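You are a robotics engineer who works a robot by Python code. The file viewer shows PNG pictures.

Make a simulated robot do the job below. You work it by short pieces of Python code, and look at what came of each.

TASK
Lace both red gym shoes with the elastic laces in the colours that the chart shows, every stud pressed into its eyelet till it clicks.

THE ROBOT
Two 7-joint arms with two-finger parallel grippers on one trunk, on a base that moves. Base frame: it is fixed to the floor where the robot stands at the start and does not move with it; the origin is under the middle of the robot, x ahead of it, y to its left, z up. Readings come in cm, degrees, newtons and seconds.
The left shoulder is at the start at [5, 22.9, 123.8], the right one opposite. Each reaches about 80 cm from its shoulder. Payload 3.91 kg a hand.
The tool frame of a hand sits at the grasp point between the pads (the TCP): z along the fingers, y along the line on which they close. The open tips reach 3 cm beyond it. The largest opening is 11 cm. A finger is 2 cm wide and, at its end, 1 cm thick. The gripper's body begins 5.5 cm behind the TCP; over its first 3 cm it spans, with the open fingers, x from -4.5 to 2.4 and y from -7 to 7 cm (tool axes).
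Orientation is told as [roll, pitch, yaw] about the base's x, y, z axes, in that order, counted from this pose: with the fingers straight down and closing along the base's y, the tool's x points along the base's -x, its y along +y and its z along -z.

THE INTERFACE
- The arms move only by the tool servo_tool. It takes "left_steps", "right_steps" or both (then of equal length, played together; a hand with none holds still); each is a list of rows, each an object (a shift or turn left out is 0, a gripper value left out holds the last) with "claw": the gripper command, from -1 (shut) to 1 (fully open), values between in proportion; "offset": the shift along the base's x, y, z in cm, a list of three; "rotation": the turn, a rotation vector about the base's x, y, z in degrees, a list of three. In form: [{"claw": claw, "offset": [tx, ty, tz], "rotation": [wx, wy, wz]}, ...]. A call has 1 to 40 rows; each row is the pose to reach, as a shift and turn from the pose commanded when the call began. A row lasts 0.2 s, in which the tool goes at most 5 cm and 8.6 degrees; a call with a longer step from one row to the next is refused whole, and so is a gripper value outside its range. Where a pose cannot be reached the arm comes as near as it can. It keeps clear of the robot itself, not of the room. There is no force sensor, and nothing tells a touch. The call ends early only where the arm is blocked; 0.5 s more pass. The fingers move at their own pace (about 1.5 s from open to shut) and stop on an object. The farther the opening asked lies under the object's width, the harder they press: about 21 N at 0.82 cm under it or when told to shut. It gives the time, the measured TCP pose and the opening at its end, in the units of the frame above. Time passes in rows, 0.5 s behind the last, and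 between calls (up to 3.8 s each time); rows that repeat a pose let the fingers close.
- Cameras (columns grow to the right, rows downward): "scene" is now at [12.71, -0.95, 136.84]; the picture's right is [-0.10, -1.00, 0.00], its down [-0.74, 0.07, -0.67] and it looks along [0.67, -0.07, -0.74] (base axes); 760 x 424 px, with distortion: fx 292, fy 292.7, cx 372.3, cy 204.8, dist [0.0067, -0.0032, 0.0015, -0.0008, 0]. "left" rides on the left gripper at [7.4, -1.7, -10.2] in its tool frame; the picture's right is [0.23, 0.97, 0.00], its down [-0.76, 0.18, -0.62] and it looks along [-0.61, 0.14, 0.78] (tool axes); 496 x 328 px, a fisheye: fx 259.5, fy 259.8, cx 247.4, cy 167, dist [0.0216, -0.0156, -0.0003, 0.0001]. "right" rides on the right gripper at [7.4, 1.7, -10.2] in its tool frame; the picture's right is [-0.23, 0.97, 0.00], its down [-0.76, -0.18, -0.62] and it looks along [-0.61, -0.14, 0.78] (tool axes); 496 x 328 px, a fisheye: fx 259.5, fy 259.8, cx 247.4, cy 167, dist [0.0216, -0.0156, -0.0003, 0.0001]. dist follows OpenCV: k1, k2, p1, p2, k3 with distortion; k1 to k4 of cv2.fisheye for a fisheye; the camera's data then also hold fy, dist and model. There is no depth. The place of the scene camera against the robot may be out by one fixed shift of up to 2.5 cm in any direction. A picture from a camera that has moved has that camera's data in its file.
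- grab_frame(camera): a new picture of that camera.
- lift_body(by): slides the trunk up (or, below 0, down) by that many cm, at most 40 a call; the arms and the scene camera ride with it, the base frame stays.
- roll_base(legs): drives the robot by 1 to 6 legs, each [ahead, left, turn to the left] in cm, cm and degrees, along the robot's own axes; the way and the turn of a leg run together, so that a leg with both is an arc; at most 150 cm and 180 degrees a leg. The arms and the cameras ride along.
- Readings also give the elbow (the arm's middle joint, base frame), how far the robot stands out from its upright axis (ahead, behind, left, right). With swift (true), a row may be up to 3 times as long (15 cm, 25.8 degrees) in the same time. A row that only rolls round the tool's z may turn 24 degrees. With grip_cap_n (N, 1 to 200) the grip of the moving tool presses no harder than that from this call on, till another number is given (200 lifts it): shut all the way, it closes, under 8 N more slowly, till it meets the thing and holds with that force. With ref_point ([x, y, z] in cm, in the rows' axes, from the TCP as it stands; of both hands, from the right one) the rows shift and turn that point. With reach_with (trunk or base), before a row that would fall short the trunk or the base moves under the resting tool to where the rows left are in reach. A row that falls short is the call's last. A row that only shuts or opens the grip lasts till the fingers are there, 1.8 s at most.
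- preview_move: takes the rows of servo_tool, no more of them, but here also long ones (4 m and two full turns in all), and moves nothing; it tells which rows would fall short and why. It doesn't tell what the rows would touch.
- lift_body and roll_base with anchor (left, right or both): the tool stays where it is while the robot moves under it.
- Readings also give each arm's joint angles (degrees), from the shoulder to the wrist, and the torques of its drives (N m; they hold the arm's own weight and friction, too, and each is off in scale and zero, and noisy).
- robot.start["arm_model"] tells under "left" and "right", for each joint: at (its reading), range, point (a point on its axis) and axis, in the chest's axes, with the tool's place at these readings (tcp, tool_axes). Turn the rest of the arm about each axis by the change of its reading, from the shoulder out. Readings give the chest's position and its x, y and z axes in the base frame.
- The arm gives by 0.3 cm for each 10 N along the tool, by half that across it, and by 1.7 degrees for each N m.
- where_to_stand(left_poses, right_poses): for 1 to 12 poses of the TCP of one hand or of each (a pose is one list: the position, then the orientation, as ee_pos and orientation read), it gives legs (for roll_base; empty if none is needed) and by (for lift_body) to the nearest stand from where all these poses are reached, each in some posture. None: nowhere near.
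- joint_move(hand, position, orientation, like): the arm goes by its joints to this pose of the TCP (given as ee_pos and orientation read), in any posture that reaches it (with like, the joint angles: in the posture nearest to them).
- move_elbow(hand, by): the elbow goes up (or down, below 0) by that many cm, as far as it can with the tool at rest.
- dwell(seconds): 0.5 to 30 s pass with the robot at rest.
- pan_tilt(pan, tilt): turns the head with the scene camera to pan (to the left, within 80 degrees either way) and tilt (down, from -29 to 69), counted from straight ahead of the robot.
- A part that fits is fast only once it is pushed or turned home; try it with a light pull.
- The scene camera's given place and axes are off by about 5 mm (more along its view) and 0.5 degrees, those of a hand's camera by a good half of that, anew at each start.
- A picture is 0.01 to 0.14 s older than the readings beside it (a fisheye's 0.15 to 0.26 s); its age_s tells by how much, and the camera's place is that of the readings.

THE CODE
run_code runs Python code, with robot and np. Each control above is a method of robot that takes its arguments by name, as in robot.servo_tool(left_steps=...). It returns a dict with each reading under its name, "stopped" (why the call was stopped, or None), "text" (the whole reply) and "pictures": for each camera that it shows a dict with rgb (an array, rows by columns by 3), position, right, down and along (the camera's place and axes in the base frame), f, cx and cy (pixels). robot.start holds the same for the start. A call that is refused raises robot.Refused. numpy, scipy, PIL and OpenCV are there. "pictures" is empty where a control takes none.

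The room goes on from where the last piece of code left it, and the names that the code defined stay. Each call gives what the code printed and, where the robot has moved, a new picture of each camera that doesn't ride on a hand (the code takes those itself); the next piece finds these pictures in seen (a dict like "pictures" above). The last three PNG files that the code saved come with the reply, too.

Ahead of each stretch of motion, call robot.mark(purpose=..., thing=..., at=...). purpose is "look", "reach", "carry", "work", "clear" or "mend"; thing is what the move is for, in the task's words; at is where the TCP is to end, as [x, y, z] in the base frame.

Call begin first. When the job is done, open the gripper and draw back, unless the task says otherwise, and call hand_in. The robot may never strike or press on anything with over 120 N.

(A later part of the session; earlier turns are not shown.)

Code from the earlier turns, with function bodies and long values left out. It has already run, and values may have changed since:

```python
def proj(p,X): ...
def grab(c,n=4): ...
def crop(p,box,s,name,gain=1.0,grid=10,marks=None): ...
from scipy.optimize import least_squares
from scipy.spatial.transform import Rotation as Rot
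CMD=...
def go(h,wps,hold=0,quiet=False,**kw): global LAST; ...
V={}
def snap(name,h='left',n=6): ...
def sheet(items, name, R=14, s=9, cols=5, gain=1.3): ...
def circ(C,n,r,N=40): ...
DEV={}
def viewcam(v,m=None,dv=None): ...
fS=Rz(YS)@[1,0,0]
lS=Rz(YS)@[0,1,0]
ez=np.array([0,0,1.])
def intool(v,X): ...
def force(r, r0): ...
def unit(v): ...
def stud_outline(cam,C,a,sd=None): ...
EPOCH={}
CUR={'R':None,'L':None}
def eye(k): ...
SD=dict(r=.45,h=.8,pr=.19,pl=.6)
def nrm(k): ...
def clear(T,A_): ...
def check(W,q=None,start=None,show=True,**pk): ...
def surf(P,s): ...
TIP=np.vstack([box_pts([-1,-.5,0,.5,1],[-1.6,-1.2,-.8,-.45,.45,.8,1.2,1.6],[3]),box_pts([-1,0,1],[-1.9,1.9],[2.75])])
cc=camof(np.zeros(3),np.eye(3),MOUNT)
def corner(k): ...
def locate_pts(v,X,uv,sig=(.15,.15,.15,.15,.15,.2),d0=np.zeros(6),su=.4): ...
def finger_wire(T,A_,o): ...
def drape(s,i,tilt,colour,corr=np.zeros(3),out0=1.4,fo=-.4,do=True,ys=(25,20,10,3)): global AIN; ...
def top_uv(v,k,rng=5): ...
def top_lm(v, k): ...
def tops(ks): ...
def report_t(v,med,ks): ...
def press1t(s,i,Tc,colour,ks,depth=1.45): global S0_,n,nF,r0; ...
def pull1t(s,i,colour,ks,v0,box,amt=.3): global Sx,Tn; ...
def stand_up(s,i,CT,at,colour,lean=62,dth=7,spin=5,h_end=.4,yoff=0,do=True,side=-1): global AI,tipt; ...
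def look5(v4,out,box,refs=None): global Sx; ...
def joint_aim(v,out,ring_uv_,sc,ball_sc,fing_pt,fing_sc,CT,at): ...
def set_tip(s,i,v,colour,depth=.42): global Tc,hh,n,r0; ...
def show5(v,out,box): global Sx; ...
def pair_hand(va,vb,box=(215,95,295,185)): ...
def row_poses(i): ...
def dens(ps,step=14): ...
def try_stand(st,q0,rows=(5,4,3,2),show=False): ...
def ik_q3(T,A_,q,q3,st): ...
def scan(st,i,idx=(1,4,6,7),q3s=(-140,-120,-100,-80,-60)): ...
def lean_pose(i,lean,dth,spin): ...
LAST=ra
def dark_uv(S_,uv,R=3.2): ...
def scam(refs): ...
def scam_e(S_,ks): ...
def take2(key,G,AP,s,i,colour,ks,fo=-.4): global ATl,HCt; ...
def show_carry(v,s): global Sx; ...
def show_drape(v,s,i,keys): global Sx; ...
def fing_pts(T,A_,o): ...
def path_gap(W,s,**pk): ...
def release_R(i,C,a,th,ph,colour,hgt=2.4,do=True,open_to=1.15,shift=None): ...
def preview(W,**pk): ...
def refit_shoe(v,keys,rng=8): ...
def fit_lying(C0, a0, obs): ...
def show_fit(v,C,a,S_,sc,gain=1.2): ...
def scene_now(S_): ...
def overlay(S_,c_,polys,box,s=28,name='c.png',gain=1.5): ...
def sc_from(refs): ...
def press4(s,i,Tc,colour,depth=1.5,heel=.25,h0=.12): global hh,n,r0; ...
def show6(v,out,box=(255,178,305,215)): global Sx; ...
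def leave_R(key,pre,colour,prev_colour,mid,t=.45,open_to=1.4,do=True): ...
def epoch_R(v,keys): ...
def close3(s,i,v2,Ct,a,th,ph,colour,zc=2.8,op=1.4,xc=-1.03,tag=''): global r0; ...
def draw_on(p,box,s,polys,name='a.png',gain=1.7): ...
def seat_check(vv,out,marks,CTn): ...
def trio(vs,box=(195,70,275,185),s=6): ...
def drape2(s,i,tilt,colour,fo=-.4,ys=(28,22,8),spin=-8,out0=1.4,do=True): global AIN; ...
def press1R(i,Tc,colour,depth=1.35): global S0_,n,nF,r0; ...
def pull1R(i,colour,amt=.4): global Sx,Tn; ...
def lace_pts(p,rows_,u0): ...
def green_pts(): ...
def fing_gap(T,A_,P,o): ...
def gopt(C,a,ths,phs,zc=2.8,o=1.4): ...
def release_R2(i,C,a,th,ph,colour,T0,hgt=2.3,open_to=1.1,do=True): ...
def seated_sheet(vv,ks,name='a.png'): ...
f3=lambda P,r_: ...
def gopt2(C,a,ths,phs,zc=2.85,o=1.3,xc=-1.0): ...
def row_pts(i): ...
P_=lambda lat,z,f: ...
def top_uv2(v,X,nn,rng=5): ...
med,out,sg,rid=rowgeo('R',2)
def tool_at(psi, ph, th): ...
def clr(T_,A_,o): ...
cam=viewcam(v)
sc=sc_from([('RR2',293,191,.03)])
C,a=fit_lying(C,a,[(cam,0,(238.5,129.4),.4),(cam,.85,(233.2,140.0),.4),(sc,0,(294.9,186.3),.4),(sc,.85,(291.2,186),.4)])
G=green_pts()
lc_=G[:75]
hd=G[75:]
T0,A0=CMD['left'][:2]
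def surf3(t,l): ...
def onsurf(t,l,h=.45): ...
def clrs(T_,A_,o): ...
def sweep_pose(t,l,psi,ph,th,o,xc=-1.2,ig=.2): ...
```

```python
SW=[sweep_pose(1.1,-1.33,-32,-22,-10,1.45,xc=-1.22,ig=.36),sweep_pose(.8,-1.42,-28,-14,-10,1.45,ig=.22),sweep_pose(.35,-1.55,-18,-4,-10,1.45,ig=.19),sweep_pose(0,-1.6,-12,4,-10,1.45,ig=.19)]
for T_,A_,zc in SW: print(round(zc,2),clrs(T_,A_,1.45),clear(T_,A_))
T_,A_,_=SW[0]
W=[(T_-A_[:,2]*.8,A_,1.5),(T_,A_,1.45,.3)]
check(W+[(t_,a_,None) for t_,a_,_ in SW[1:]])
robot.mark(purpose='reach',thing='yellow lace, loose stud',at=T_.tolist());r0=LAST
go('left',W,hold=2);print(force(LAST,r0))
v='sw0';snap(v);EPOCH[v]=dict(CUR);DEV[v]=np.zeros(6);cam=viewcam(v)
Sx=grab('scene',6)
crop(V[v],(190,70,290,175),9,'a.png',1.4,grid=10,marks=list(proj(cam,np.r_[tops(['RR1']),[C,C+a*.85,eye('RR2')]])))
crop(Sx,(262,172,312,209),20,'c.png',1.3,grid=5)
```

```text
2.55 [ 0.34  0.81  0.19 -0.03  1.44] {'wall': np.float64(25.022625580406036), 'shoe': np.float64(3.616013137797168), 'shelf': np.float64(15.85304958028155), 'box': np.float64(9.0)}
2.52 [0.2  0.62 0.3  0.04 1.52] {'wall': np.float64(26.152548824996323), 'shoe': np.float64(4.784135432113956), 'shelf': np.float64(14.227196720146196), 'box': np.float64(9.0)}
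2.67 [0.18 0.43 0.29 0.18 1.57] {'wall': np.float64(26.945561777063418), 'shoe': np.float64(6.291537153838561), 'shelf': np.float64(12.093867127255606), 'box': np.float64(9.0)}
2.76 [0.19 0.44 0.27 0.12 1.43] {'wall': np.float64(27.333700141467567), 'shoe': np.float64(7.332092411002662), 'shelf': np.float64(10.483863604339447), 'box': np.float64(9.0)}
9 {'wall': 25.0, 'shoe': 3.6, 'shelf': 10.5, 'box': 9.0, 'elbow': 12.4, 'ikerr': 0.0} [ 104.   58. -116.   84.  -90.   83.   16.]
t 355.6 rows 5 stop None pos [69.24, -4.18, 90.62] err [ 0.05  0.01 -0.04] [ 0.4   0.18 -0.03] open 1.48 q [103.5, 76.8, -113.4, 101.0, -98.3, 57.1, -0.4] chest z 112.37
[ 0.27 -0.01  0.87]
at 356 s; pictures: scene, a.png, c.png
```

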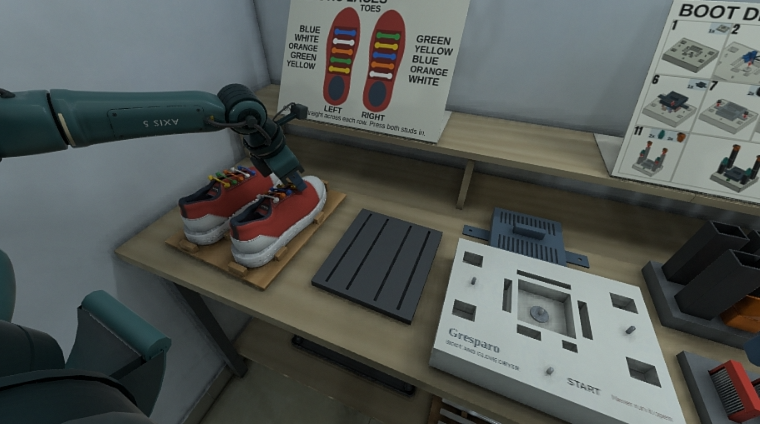

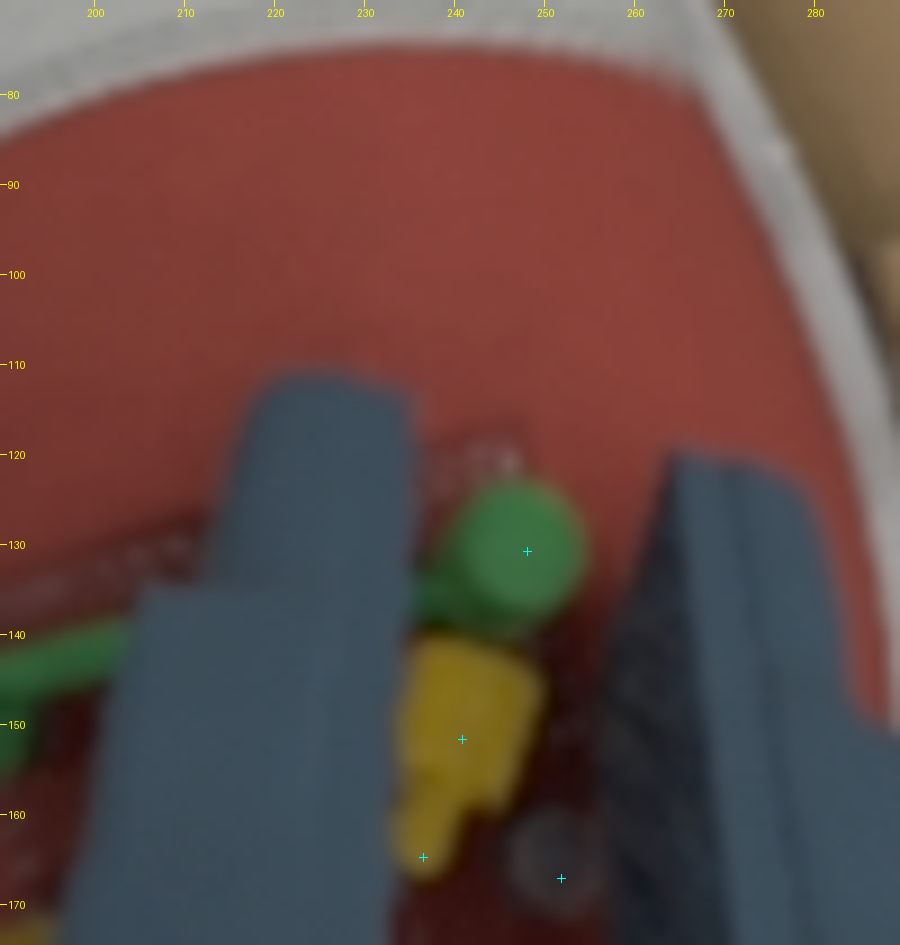

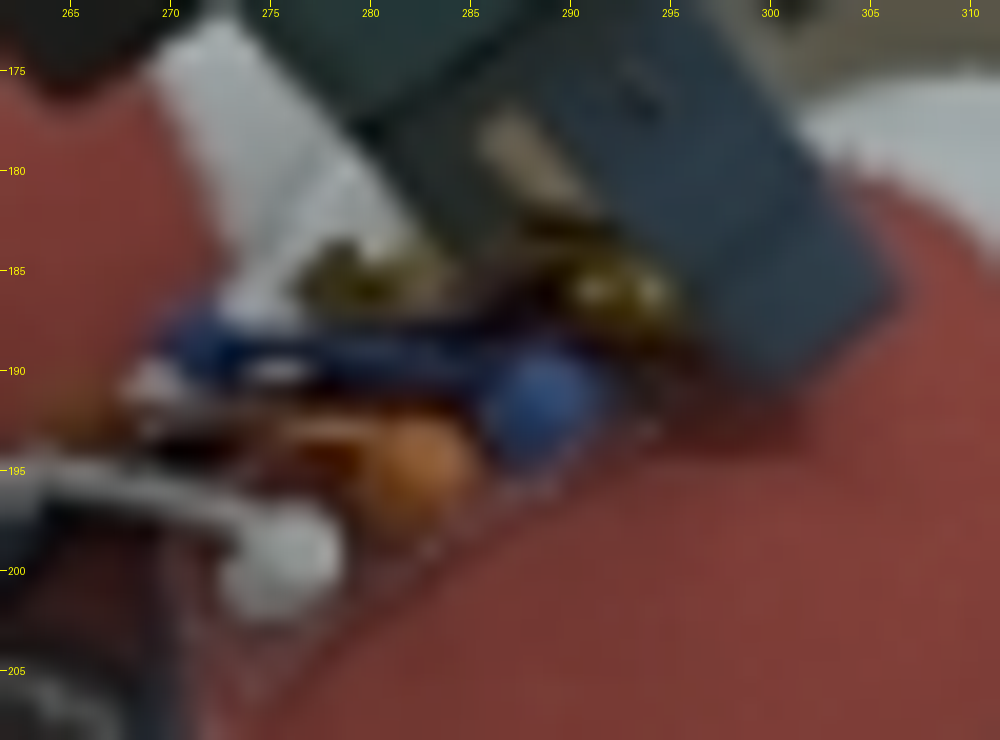

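```python
Sx=grab('scene',16)
sc=sc_from([('RR2',293,191,.03)])
T_,A_=CMD['left'][:2]
Wf=[proj(sc,w_) for w_ in finger_wire(T_,A_,.74)]
sheet([(Sx,'wire',(290,183),Wf+stud_outline(sc,C,a)),(Sx,'raw',(290,183),[])],'c.png',R=20,s=16,cols=2,gain=2.0)
Wh=[proj(cam,w_) for w_ in finger_wire(T_,A_,.74)]
sheet([(V[v],'wire',(222,155),Wh+stud_outline(cam,C,a)),(V[v],'raw',(222,155),[])],'a.png',R=50,s=7,cols=2,gain=2.0)
print([k for k in V if 'R2' in k])
```

```text
scene shift [ 0.58 -0.82]
['pLR2', 'uLR2', 'dR2', 'eR2', 'lR2']
at 356 s; pictures: c.png, a.png
```

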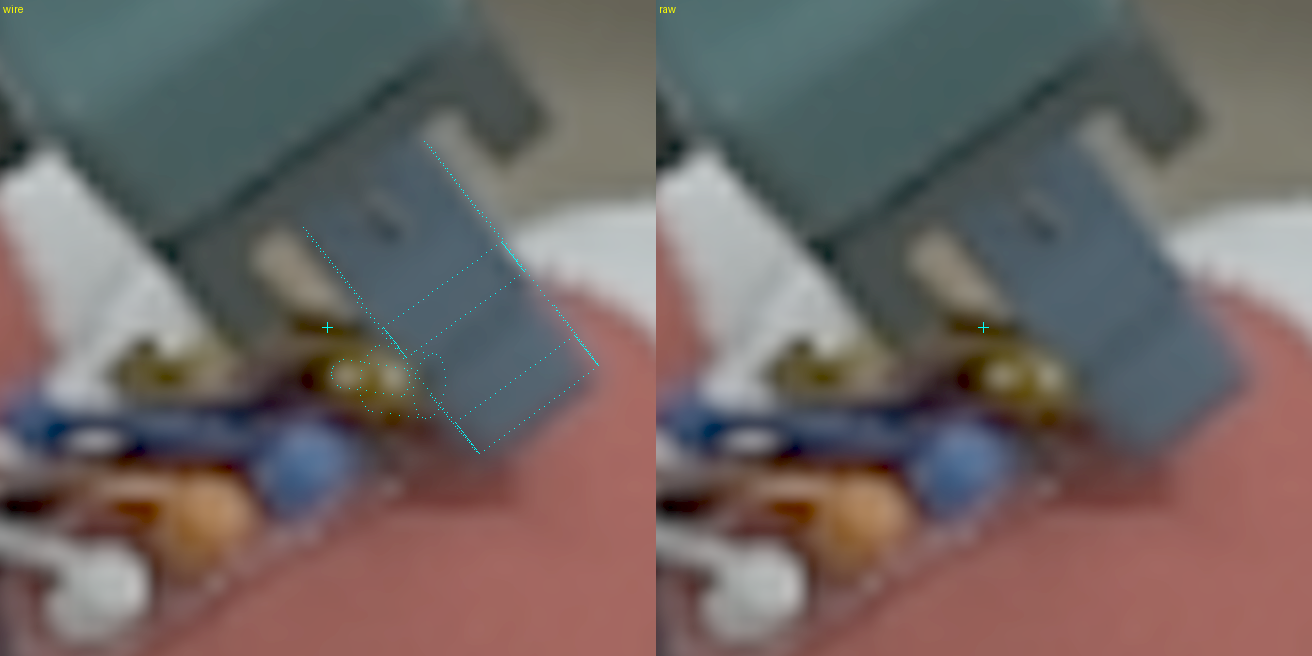

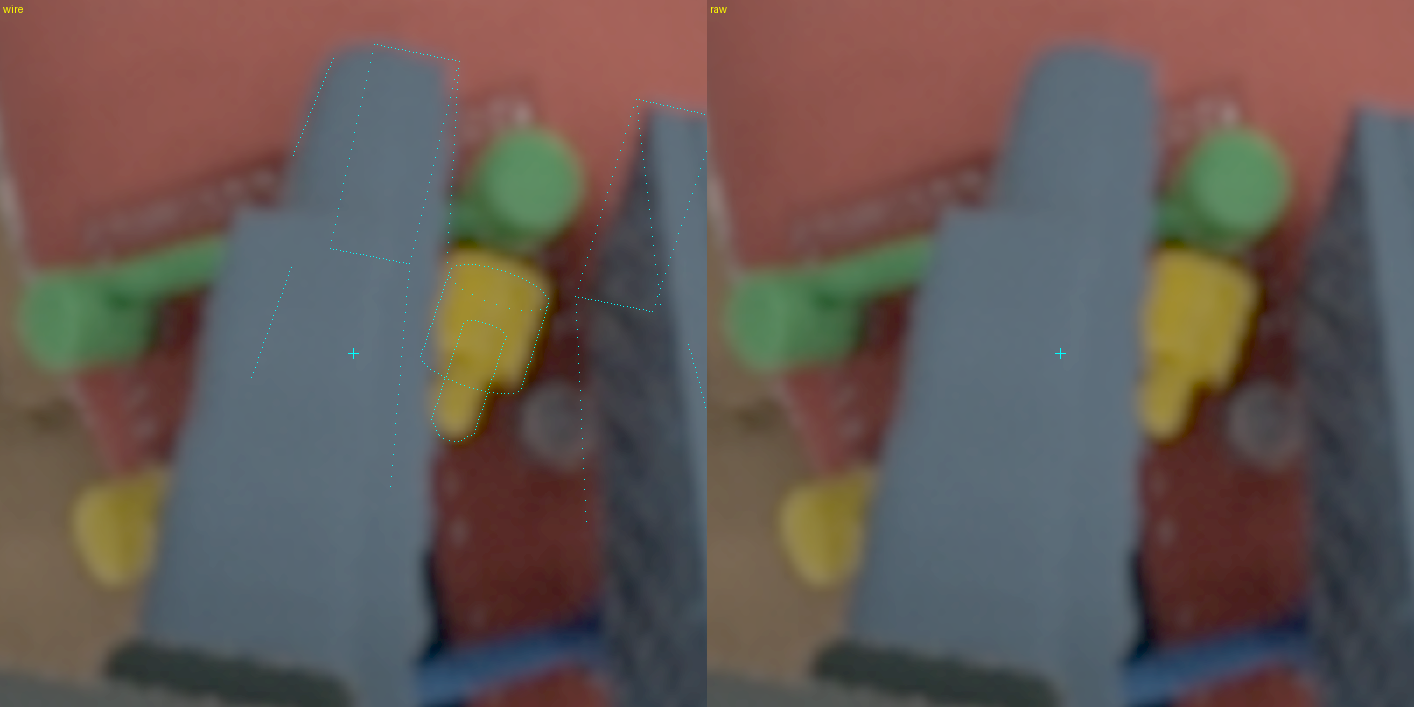

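```python
W=[(t_,a_,None,.25) for t_,a_,_ in SW[1:]]
robot.mark(purpose='work',thing='yellow lace, loose stud',at=W[-1][0].tolist());r0=LAST
go('left',W,hold=2,wmax=6);print(force(LAST,r0))
v='sw1';snap(v);EPOCH[v]=dict(CUR);DEV[v]=np.zeros(6);cam=viewcam(v)
Sx=grab('scene',10)
Ch=onsurf(0,-1.6)
crop(V[v],(190,90,290,195),9,'a.png',1.6,grid=10,marks=list(proj(cam,np.r_[tops(['RR1']),[Ch,eye('RR2'),eye('RR3')+nrm('RR3')*.87]])))
crop(Sx,(262,172,312,209),20,'c.png',1.5,grid=5)
```

```text
t 360.7 rows 25 stop None pos [69.36, -4.8, 90.72] err [ 0.03 -0.03  0.02] [0.16 0.15 0.09] open 1.48 q [102.8, 57.8, -114.1, 83.9, -90.5, 84.3, 15.5] chest z 112.37
[-2.54 -1.53 -4.04]
at 361 s; pictures: scene, a.png, c.png
```

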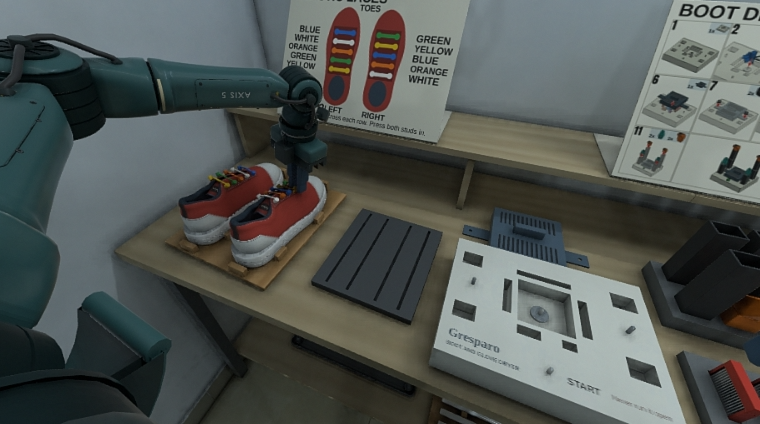

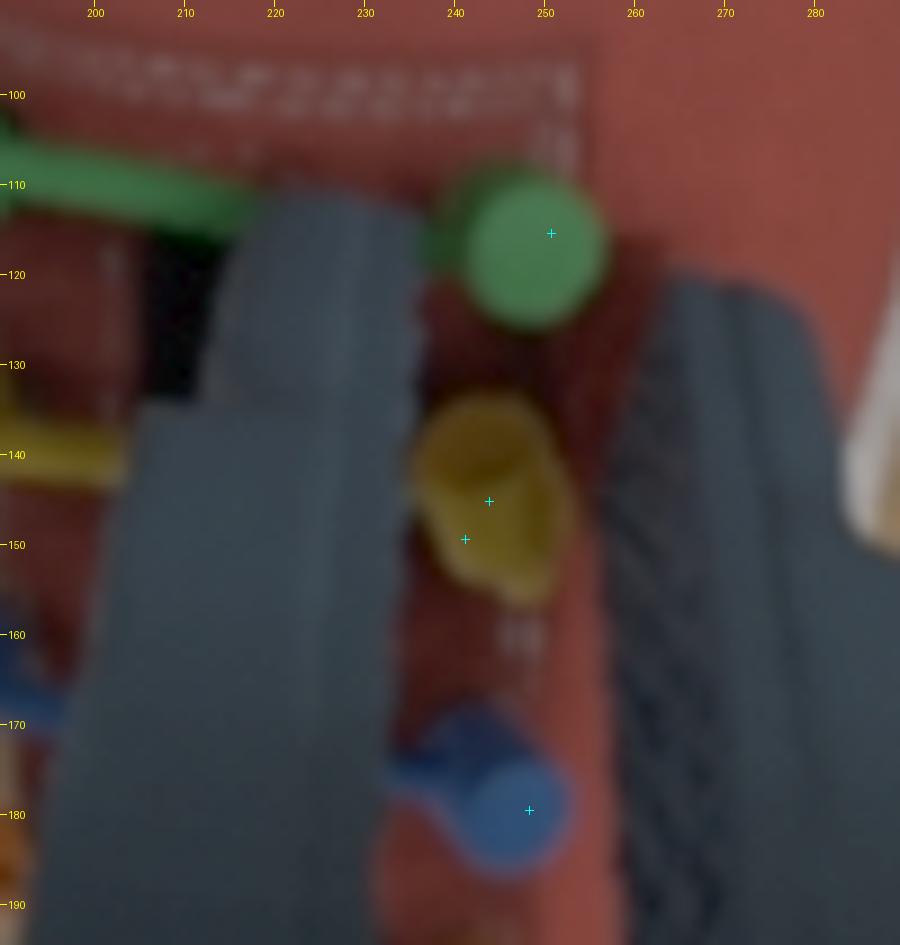

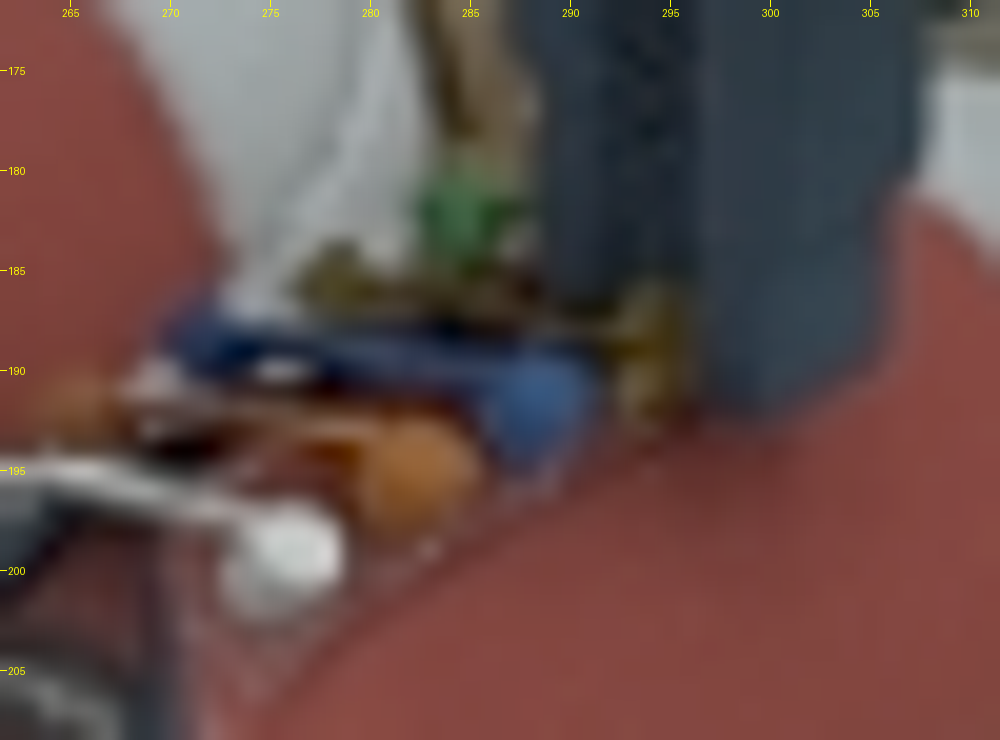

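```python
X=np.r_[tops(['RR1']),[eye('RR3')+nrm('RR3')*.87]]
uv=np.array([top_uv2(v,X[0],nrm('RR1')),top_uv2(v,X[1],nrm('RR3'))]);print(uv,proj(cam,X))
locate_pts(v,X,uv+np.array([[0,-.8],[0,.7]]))
cam=viewcam(v)
Sx=grab('scene',16)
sheet([(V[v],'raw',(244,145),[]),(Sx,'scene',(294,188),[])],'a.png',R=16,s=20,cols=2,gain=2.0)
```

```text
[[249.18 117.66]
 [246.95 180.58]] [[250.78 115.46]
 [248.35 179.58]]
sw1 [ 0.03 -0.07 -0.11 -0.01 -0.01 -0.01] [ 0.1  0.2 -0.  -0.3]
at 361 s; pictures: a.png
```

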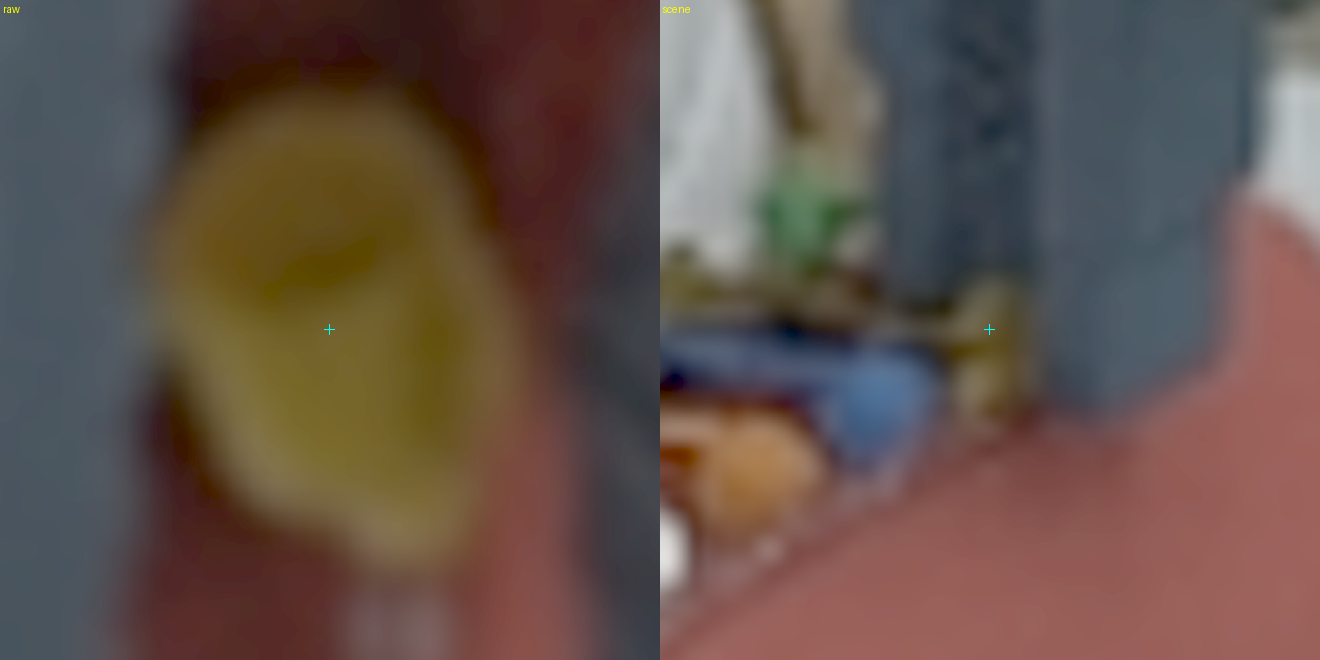

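```python
sc=sc_from([('RR2',293,191,.03)])
a0=unit(-fS*.8-lS*.35-ez*.4)
C,a=fit_lying(Ch,a0,[(cam,-.4,(242.8,138.7),.5),(cam,0,(244.4,144),.5),(cam,.82,(247.9,154.0),.5),(sc,0,(294.3,188.3),.5),(sc,.82,(293.8,191.8),.5)])
T0,A0=CMD['left'][:2];print(f3(C,rid),'psi',np.degrees(np.arctan2(-(a@lS),-(a@fS))),'in tool',intool(v,C),A0.T@a,'tip',f3(C+a*.82,rid),(C+a*.82)[2]-surf(C+a*.82,'R'),'n',f3(nrm('RR2')+rid,rid), 'angle to -n',np.degrees(np.arccos(-a@nrm('RR2'))))
show_fit(v,C,a,Sx,sc,gain=2.0)
```

```text
scene shift [ 0.58 -0.82]
C [68.57 -4.13 87.87] a [-0.99 -0.1  -0.12] elev -7 over surf [0.73] res [-0.3  0.4  0.1 -0.1  0.1 -0.3  0.9  0.9 -0.8 -0.9]
[ 0.41 -1.84 -0.17] psi 15.014264146152755 in tool [-0.8   0.11  2.81] [-0.87  0.48  0.1 ] tip [-0.38 -2.06 -0.27] [0.67] n [ 0.22 -0.54  0.81] angle to -n 80.34139571263394
at 361 s; pictures: a.png
```

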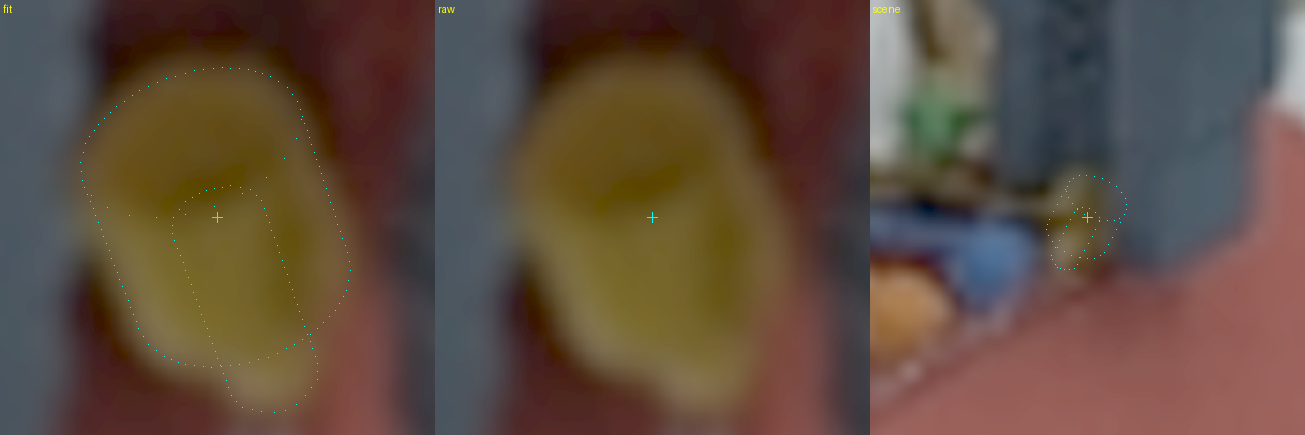

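```python
T0,A0=CMD['left'][:2];T0d=T0+DEV[v][:3]
Wh=[proj(cc,w_) for w_ in finger_wire(np.zeros(3),np.eye(3),.74)]
Wf=[proj(sc,w_) for w_ in finger_wire(T0d,A0,.74)]
sheet([(V[v],'wire',(205,140),Wh+stud_outline(cam,C,a))],'a.png',R=55,s=9,cols=1,gain=2.0)
sheet([(Sx,'wire',(289,186),Wf),(Sx,'raw',(289,186),[])],'c.png',R=16,s=20,cols=2,gain=2.2)
for uv_ in[(203,140.5),(190,138.5)]:
    for h in(.18,.3,.45):
        f=lambda x:np.r_[proj(cam,x)[0]-uv_,(x[2]-surf(x,'R')[0]-h)*20]
        x=least_squares(f,rid).x;print(uv_,h,f3(x,rid),'tool',intool(v,x),'scene',proj(sc,x)[0])
```

```text
(203, 140.5) 0.18 [ 0.37  0.74 -0.08] tool [-1.37 -2.38  3.2 ] scene [284.94 185.48]
(203, 140.5) 0.3 [0.45 0.7  0.02] tool [-1.3  -2.38  3.09] scene [285.23 184.94]
(203, 140.5) 0.45 [0.55 0.64 0.16] tool [-1.2  -2.37  2.94] scene [285.58 184.28]
(190, 138.5) 0.18 [ 0.08  1.81 -0.55] tool [-1.85 -3.27  3.87] scene [280.57 186.68]
(190, 138.5) 0.3 [ 0.19  1.74 -0.4 ] tool [-1.74 -3.25  3.71] scene [281.   185.94]
(190, 138.5) 0.45 [ 0.32  1.66 -0.22] tool [-1.61 -3.23  3.51] scene [281.52 185.06]
at 361 s; pictures: a.png, c.png
```

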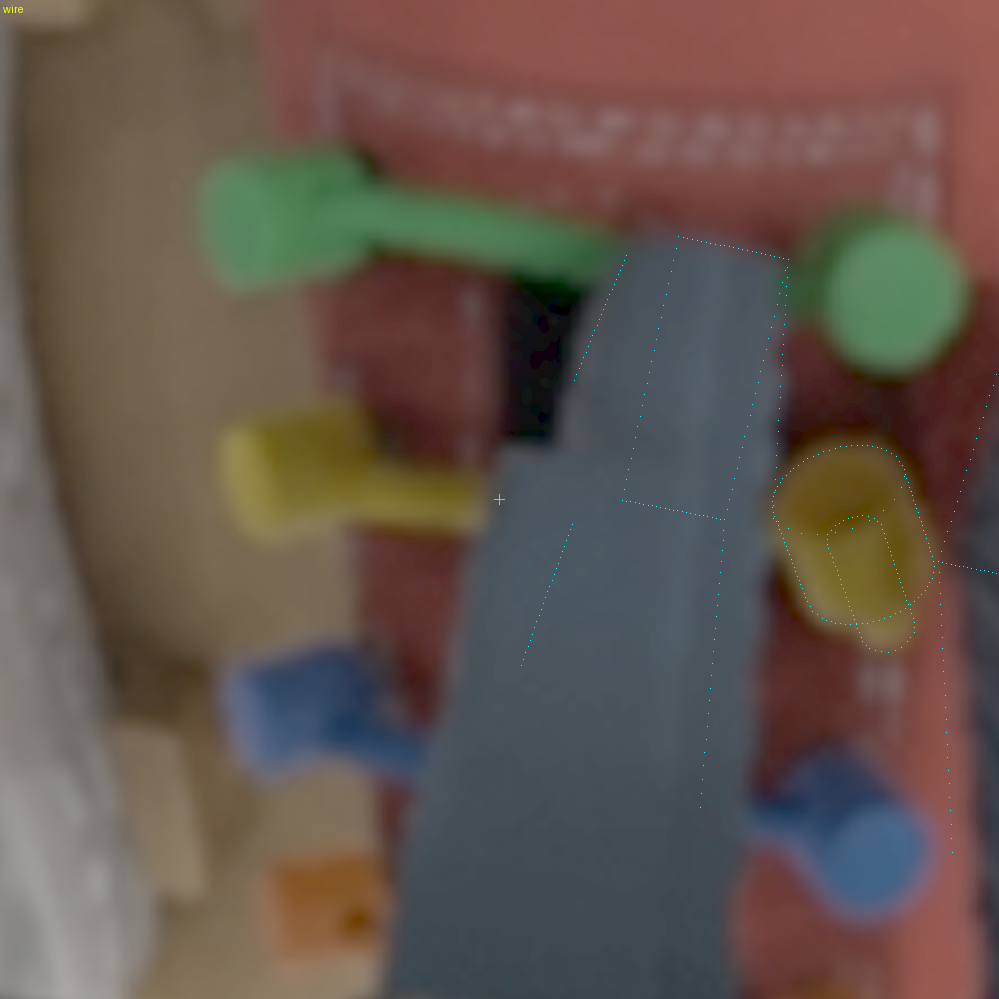

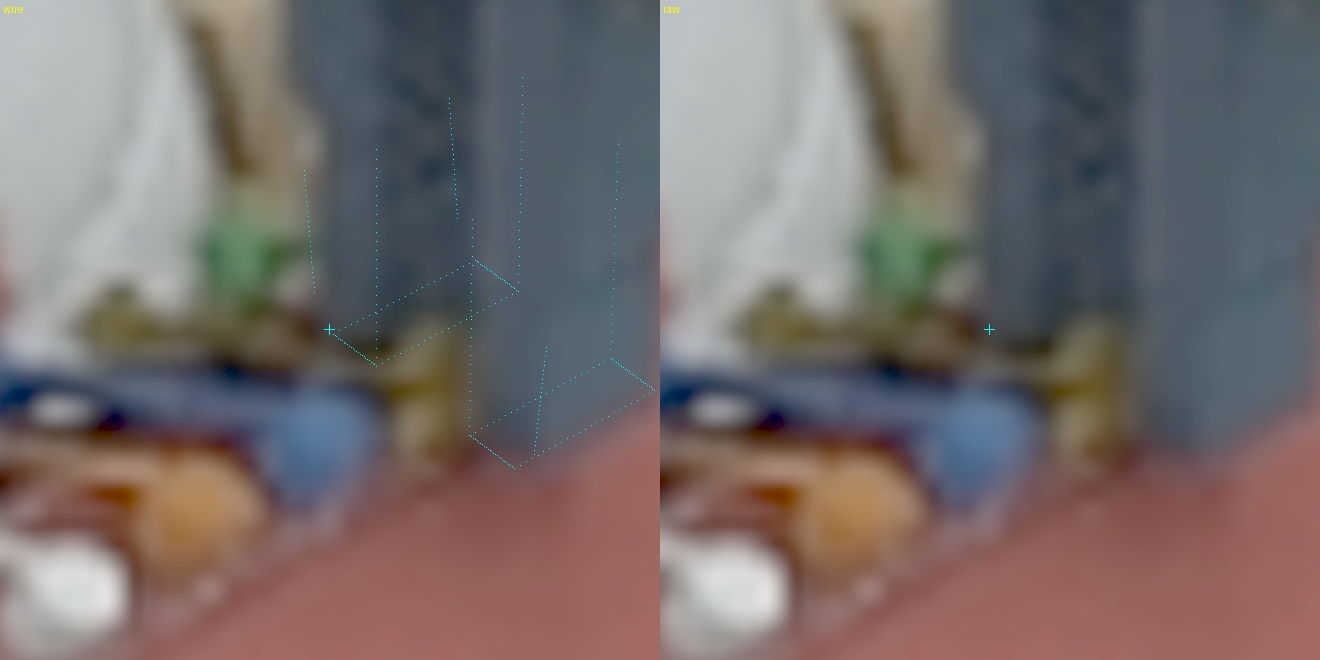

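```python
for t in(.2,0,-.2,-.4,-.6):
    Ch=onsurf(t,-1.82,.52);print('head',f3(Ch,rid))
    for psi in(0,7,14):
        R_=[]
        for ph in range(-25,21,2):
            for th in(-30,-25,-20,-15,-10,-5,0):
                A_=tool_at(psi,ph,th);T_=Ch-A_@[-.97,0,2.8];c_=np.minimum(clrs(T_,A_,.8),clrs(T_,A_,1.3))
                if c_[0]>.04 and c_[1]>.02 and c_[2]>.03 and c_[3]>-.03: R_.append((ph,th,c_[:4]))
        print('   psi',psi,[r_ for r_ in R_ if r_[0]==R_[-1][0]])
```

```text
head [ 0.2  -1.82 -0.06]
   psi 0 [(-3, -10, array([0.1 , 0.16, 0.04, 0.25]))]
   psi 7 [(-7, -10, array([0.04, 0.14, 0.05, 0.34]))]
   psi 14 [(-11, -15, array([0.1 , 0.14, 0.05, 0.49]))]
head [ 0.   -1.82 -0.  ]
   psi 0 [(-1, -10, array([0.09, 0.15, 0.05, 0.25]))]
   psi 7 [(-7, -20, array([0.24, 0.2 , 0.04, 0.51])), (-7, -15, array([0.14, 0.16, 0.08, 0.47]))]
   psi 14 [(-9, -15, array([0.1 , 0.16, 0.07, 0.54]))]
head [-0.2  -1.82  0.06]
   psi 0 [(19, -30, array([0.33, 0.24, 0.04, 0.14])), (19, -25, array([0.29, 0.24, 0.05, 0.13])), (19, -20, array([0.23, 0.2 , 0.06, 0.13])), (19, -15, array([0.15, 0.16, 0.05, 0.13])), (19, -10, array([0.05, 0.12, 0.04, 0.13]))]
   psi 7 [(-3, -15, array([0.15, 0.24, 0.03, 0.48]))]
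   psi 14 [(-7, -20, array([0.2 , 0.29, 0.03, 0.65])), (-7, -15, array([0.1 , 0.25, 0.09, 0.61]))]
head [-0.4  -1.82  0.13]
   psi 0 [(19, -30, array([0.33, 0.23, 0.21, 0.35])), (19, -25, array([0.29, 0.24, 0.21, 0.34])), (19, -20, array([0.23, 0.2 , 0.22, 0.34])), (19, -15, array([0.15, 0.16, 0.23, 0.34])), (19, -10, array([0.05, 0.12, 0.22, 0.34]))]
   psi 7 [(19, -30, array([0.21, 0.19, 0.1 , 0.43])), (19, -25, array([0.17, 0.23, 0.1 , 0.43])), (19, -20, array([0.12, 0.2 , 0.1 , 0.43])), (19, -15, array([0.05, 0.17, 0.1 , 0.43]))]
   psi 14 [(19, -30, array([0.09, 0.15, 0.05, 0.48])), (19, -25, array([0.06, 0.19, 0.05, 0.48]))]
head [-0.6  -1.82  0.19]
   psi 0 [(19, -30, array([0.34, 0.23, 0.4 , 0.56])), (19, -25, array([0.3 , 0.23, 0.4 , 0.55])), (19, -20, array([0.23, 0.19, 0.41, 0.55])), (19, -15, array([0.15, 0.15, 0.41, 0.55])), (19, -10, array([0.05, 0.11, 0.42, 0.55]))]
   psi 7 [(19, -30, array([0.21, 0.17, 0.31, 0.64])), (19, -25, array([0.17, 0.21, 0.31, 0.64])), (19, -20, array([0.12, 0.21, 0.31, 0.64])), (19, -15, array([0.06, 0.18, 0.31, 0.64]))]
   psi 14 [(19, -30, array([0.1 , 0.12, 0.25, 0.69])), (19, -25, array([0.06, 0.16, 0.25, 0.69]))]
at 361 s; pictures: none, as the robot has not moved
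```

```python
T0,A0=CMD['left'][:2]
print('now virtual head',f3(T0+A0@[-.97,0,2.8],rid),clrs(T0,A0,1.45))
SW=[sweep_pose(0,-1.75,-10,6,-12,1.45,xc=-.97,ig=.18),sweep_pose(-.2,-1.8,-5,9,-14,1.45,xc=-.97,ig=.17),sweep_pose(-.35,-1.82,3,12,-15,1.45,xc=-.97,ig=.17)]
for T_,A_,zc in SW: print(round(zc,2),clrs(T_,A_,1.45),clrs(T_,A_,.8),f3(T_+A_@[-1,-.73,3],rid),f3(T_+A_@[-1,-1.43,3],rid))
print(f3(T0+A0@[-1,-.73,3],rid),f3(T0+A0@[-1,-1.43,3],rid))
W=[(t_,a_,None,.35) for t_,a_,_ in SW];check(W)
```

```text
now virtual head [ 0.22 -1.64 -0.01] [0.19 0.44 0.27 0.12 1.43]
2.85 [0.18 0.47 0.22 0.1  1.29] [0.19 0.18 0.   0.1  1.28] [ 0.1  -1.01 -0.05] [ 0.23 -0.34  0.1 ]
2.85 [0.17 0.42 0.35 0.1  1.2 ] [0.18 0.17 0.11 0.1  1.16] [-0.16 -1.06  0.01] [-0.07 -0.38  0.18]
2.88 [0.17 0.44 0.25 0.32 1.18] [0.17 0.19 0.08 0.32 1.1 ] [-0.4  -1.09  0.09] [-0.4  -0.41  0.26]
[ 0.35 -0.9  -0.08] [ 0.5  -0.22  0.04]
9 {'wall': 27.6, 'shoe': 7.4, 'shelf': 8.7, 'box': 9.0, 'elbow': 18.0, 'ikerr': 0.0} [ 101.   51. -116.   75.  -87.   92.   26.]
at 361 s; pictures: none, as the robot has not moved
```

```python
robot.mark(purpose='work',thing='yellow lace, loose stud',at=W[-1][0].tolist());r0=LAST
go('left',W,hold=2,wmax=7);print(force(LAST,r0))
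v='sw2';snap(v);EPOCH[v]=dict(CUR);DEV[v]=DEV['sw1'].copy();cam=viewcam(v)
Sx=grab('scene',16)
X=np.r_[tops(['RR1']),[eye('RR3')+nrm('RR3')*.87]]
uv=np.array([top_uv2(v,X[0],nrm('RR1')),top_uv2(v,X[1],nrm('RR3'))]);print(uv,proj(cam,X))
locate_pts(v,X,uv+np.array([[0,-.8],[0,.7]]));cam=viewcam(v)
crop(V[v],(180,85,290,190),8,'b.png',1.6,grid=10,marks=list(proj(cam,np.r_[X,[eye('RR2')]])))
sheet([(V[v],'raw',(244,145),[]),(Sx,'scene',(292,188),[])],'a.png',R=16,s=20,cols=2,gain=2.0)
```

```text
t 363.0 rows 11 stop None pos [69.3, -4.87, 90.64] err [0.03 0.02 0.08] [-0.01 -0.1  -0.2 ] open 1.48 q [100.8, 50.5, -115.0, 74.5, -86.8, 93.3, 25.8] chest z 112.37
[-0.58 -0.56 -0.88]
[[256.18 112.97]
 [238.45 170.76]] [[256.18 112.77]
 [237.75 171.16]]
sw2 [-0.02 -0.05 -0.14 -0.02 -0.01 -0.12] [ 0.8  0.7 -0.9 -0.8]
at 363 s; pictures: scene, b.png, a.png
```

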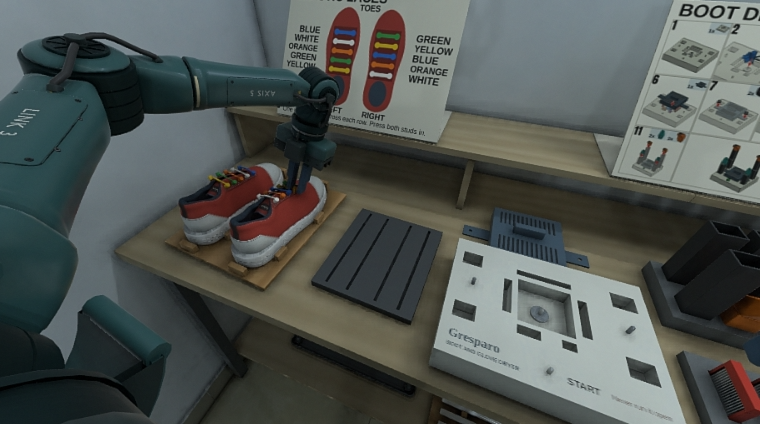

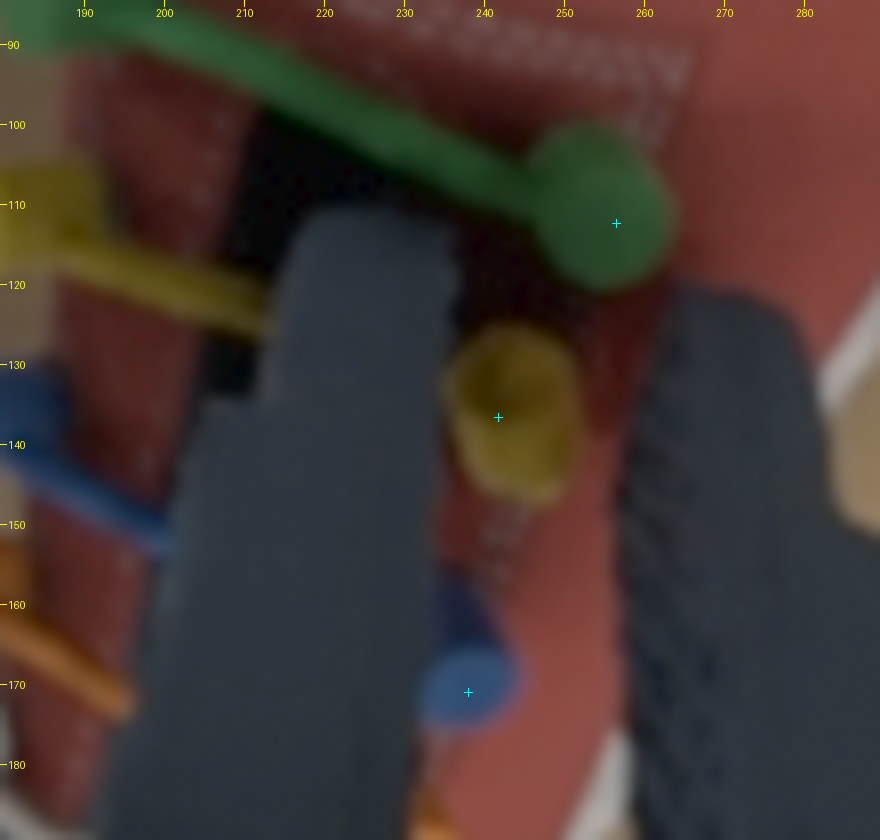

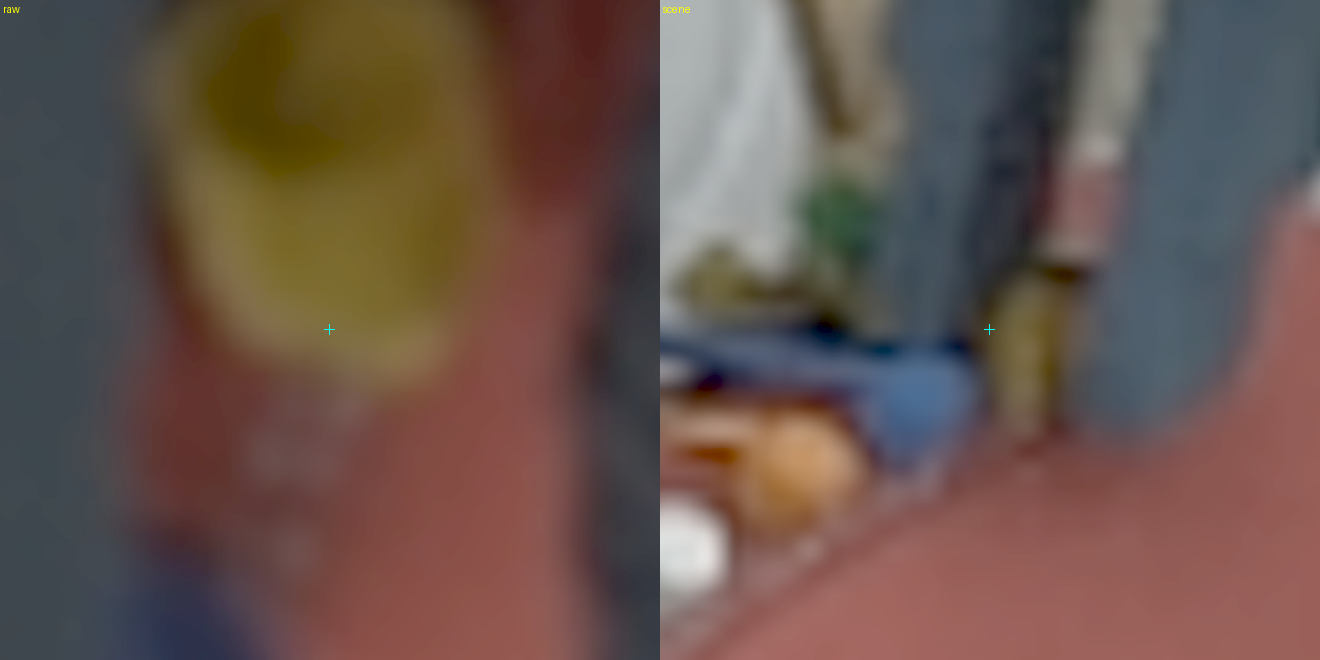

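```python
sc=sc_from([('RR2',293,191,.03)])
C1,a1=C.copy(),a.copy()
C,a=fit_lying(C1,a1,[(cam,-.4,(243.4,132.0),.5),(cam,0,(244.4,136),.5),(cam,.82,(246.0,144.3),.6),(sc,0,(294.0,188.0),.5),(sc,.82,(293.8,191.8),.5)])
T0,A0=CMD['left'][:2];print(f3(C,rid),'psi',np.degrees(np.arctan2(-(a@lS),-(a@fS))),'in tool',intool(v,C),A0.T@a,'tip',f3(C+a*.82,rid),(C+a*.82)[2]-surf(C+a*.82,'R'),'angle to -n',np.degrees(np.arccos(-a@nrm('RR2'))))
show_fit(v,C,a,Sx,sc,gain=2.0)
T0d=T0+DEV[v][:3]
Wf=[proj(sc,w_) for w_ in finger_wire(T0d,A0,.74)]
sheet([(Sx,'wire',(292,186),Wf),(Sx,'raw',(292,186),[])],'c.png',R=16,s=20,cols=2,gain=2.2)
for uv_ in[(212,124.3),(200,119.5)]:
    for h in(.1,.2,.3,.45):
        f=lambda x:np.r_[proj(cam,x)[0]-uv_,(x[2]-surf(x,'R')[0]-h)*20]
        x=least_squares(f,rid).x;print(uv_,h,f3(x,rid),'tool',intool(v,x),'scene',proj(sc,x)[0])
print(SD)
```

```text
scene shift [ 0.58 -0.82]
C [68.59 -4.12 87.91] a [-0.96 -0.13 -0.25] elev -14 over surf [0.76] res [-0.1 -0.1 -0.2  0.3  0.1 -0.2  1.4  1.  -0.5 -0.7]
[ 0.42 -1.83 -0.12] psi 16.793934271586057 in tool [-0.21 -0.04  2.71] [-0.87  0.34  0.36] tip [-0.34 -2.06 -0.32] [0.64] angle to -n 75.55472328968557
(212, 124.3) 0.1 [ 0.42  0.2  -0.09] tool [-0.12 -2.02  3.18] scene [287.06 186.01]
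(212, 124.3) 0.2 [ 0.49  0.18 -0.01] tool [-0.07 -2.02  3.09] scene [287.29 185.56]
(212, 124.3) 0.3 [0.57 0.15 0.07] tool [-0.01 -2.02  2.99] scene [287.52 185.12]
(212, 124.3) 0.45 [0.68 0.12 0.19] tool [ 0.07 -2.01  2.85] scene [287.87 184.46]
(200, 119.5) 0.1 [ 0.3   1.04 -0.24] tool [-0.16 -2.79  3.56] scene [283.76 185.87]
(200, 119.5) 0.2 [ 0.38  1.01 -0.15] tool [-0.1  -2.78  3.45] scene [284.04 185.38]
(200, 119.5) 0.3 [ 0.47  0.98 -0.06] tool [-0.04 -2.78  3.34] scene [284.32 184.9 ]
(200, 119.5) 0.45 [0.59 0.93 0.07] tool [ 0.05 -2.76  3.18] scene [284.73 184.18]
{'r': 0.45, 'h': 0.8, 'pr': 0.19, 'pl': 0.6}
at 363 s; pictures: a.png, c.png
```

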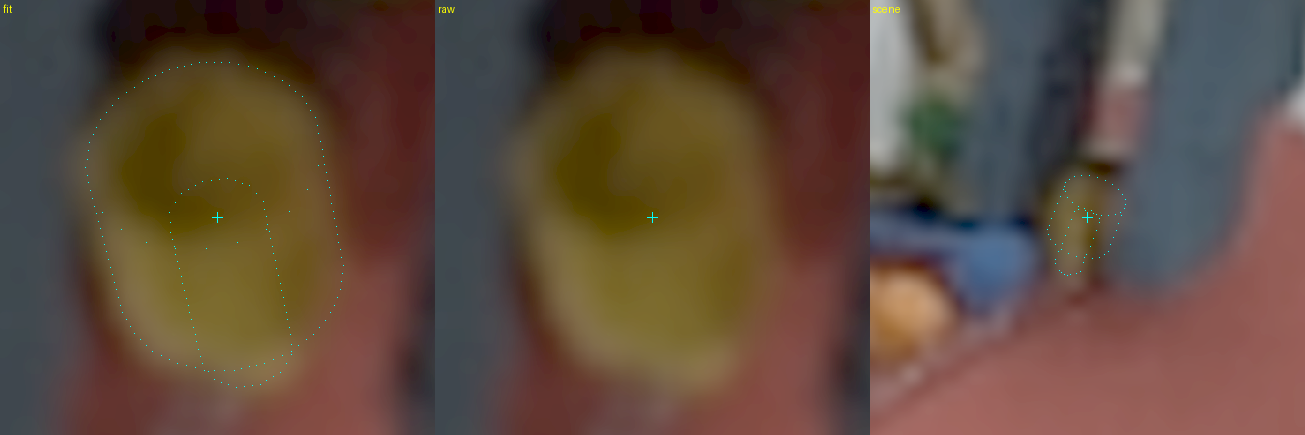

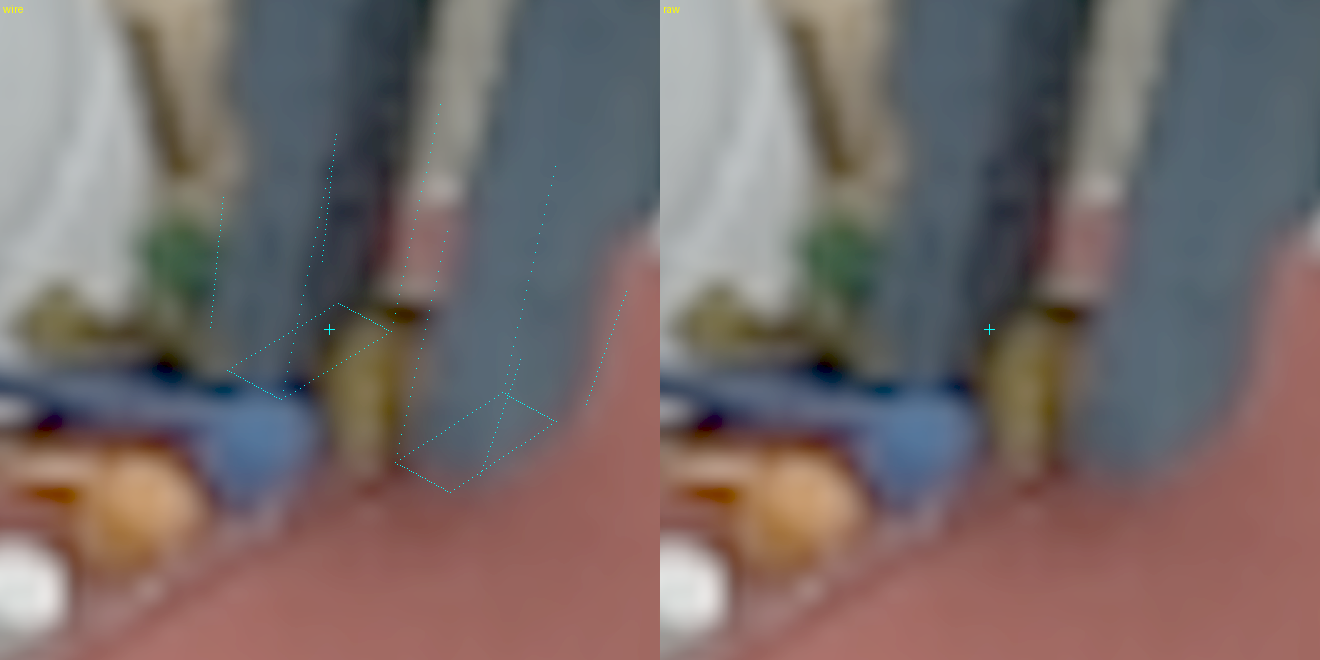

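```python
Cm=rid+fS*.38+lS*-1.82+ez*-.18;am=unit(a+a1);print(am)
off=np.array([0,-.05,-.07])  # where the hand really is against its command
res=[]
for psi in range(0,41,4):
    R_=[]
    for ph in range(-25,15,1):
        for th in range(-35,6,5):
            A_=tool_at(psi,ph,th);T_=Cm-A_@[-.98,0,2.83];c_=np.minimum(clrs(T_,A_,.8),clrs(T_,A_,1.2));at_=A_.T@am
            if c_[0]>.03 and c_[1]>.02 and c_[2]>.02 and c_[3]>-.05: R_.append((round(np.degrees(np.arccos(at_[2])),0),ph,th,round(np.degrees(np.arcsin(at_[1])),0),c_[:4]))
    R_.sort(key=lambda r_:r_[0]);print('psi',psi,[(float(r_[0]),r_[1],r_[2],float(r_[3]),r_[4]) for r_ in R_[:2]])
```

```text
[-0.98 -0.12 -0.19]
psi 0 [(89.0, -7, -10, 16.0, array([0.06, 0.22, 0.04, 0.26])), (90.0, -8, -10, 16.0, array([0.06, 0.23, 0.06, 0.29]))]
psi 4 [(90.0, -9, -10, 12.0, array([0.03, 0.21, 0.03, 0.31])), (91.0, -10, -10, 12.0, array([0.03, 0.21, 0.05, 0.34]))]
psi 8 [(94.0, -13, -15, 7.0, array([0.11, 0.19, 0.04, 0.46])), (95.0, -14, -15, 7.0, array([0.11, 0.2 , 0.06, 0.48]))]
psi 12 [(94.0, -14, -15, 3.0, array([0.08, 0.17, 0.03, 0.46])), (95.0, -15, -15, 3.0, array([0.08, 0.17, 0.05, 0.49]))]
psi 16 [(95.0, -16, -15, -1.0, array([0.05, 0.15, 0.04, 0.53])), (96.0, -17, -15, -2.0, array([0.05, 0.15, 0.06, 0.56]))]
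psi 20 [(98.0, -21, -20, -7.0, array([0.13, 0.15, 0.04, 0.72])), (99.0, -22, -20, -8.0, array([0.12, 0.15, 0.05, 0.74]))]
psi 24 [(99.0, -24, -20, -12.0, array([0.1 , 0.13, 0.04, 0.7 ])), (99.0, -23, -20, -12.0, array([0.1 , 0.13, 0.03, 0.67]))]
psi 28 []
psi 32 []
psi 36 []
psi 40 []
at 363 s; pictures: none, as the robot has not moved
```

```python
Tb,Ab=CMD['left'][0].copy(),CMD['left'][1].copy()
CTp=np.array([-.22,0,2.8]);Cc=Tb+Ab@CTp;print(f3(Cc,rid))
Ad=Rot.from_rotvec(-Ab[:,2]*np.radians(-7)).as_matrix()@Ab
Cd=Cc-fS*.70+ez*.22+lS*.02;Td=Cd-Ad@CTp;print(f3(Cd,rid),clrs(Td,Ad,1.0),clrs(Tb,Ab,1.0))
robot.mark(purpose='mend',thing='yellow lace, loose stud',at=Td.tolist());r0=LAST
go('left',[(Tb,Ab,0)],grip_cap_n=5)
v='pn0';snap(v);EPOCH[v]=dict(CUR);DEV[v]=DEV['sw2'].copy()
Sx=grab('scene',10)
sheet([(V['sw2'],'before',(244,136),[]),(V[v],'pinched',(244,136),[]),(Sx,'scene',(292,188),[])],'a.png',R=20,s=11,cols=3,gain=2.0);print(force(LAST,r0))
```

```text
[ 0.4  -1.8  -0.07]
[-0.3  -1.78  0.15] [0.16 0.3  0.84 0.95 0.32] [0.17 0.25 0.11 0.32 1.12]
t 363.8 rows 1 stop None pos [69.3, -4.88, 90.64] err [0.03 0.01 0.08] [-0.01 -0.1  -0.3 ] open 0.78 q [100.8, 50.5, -115.0, 74.5, -86.8, 93.3, 25.8] chest z 112.37
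[-0.27  0.13 -0.7 ]
at 364 s; pictures: scene, a.png
```

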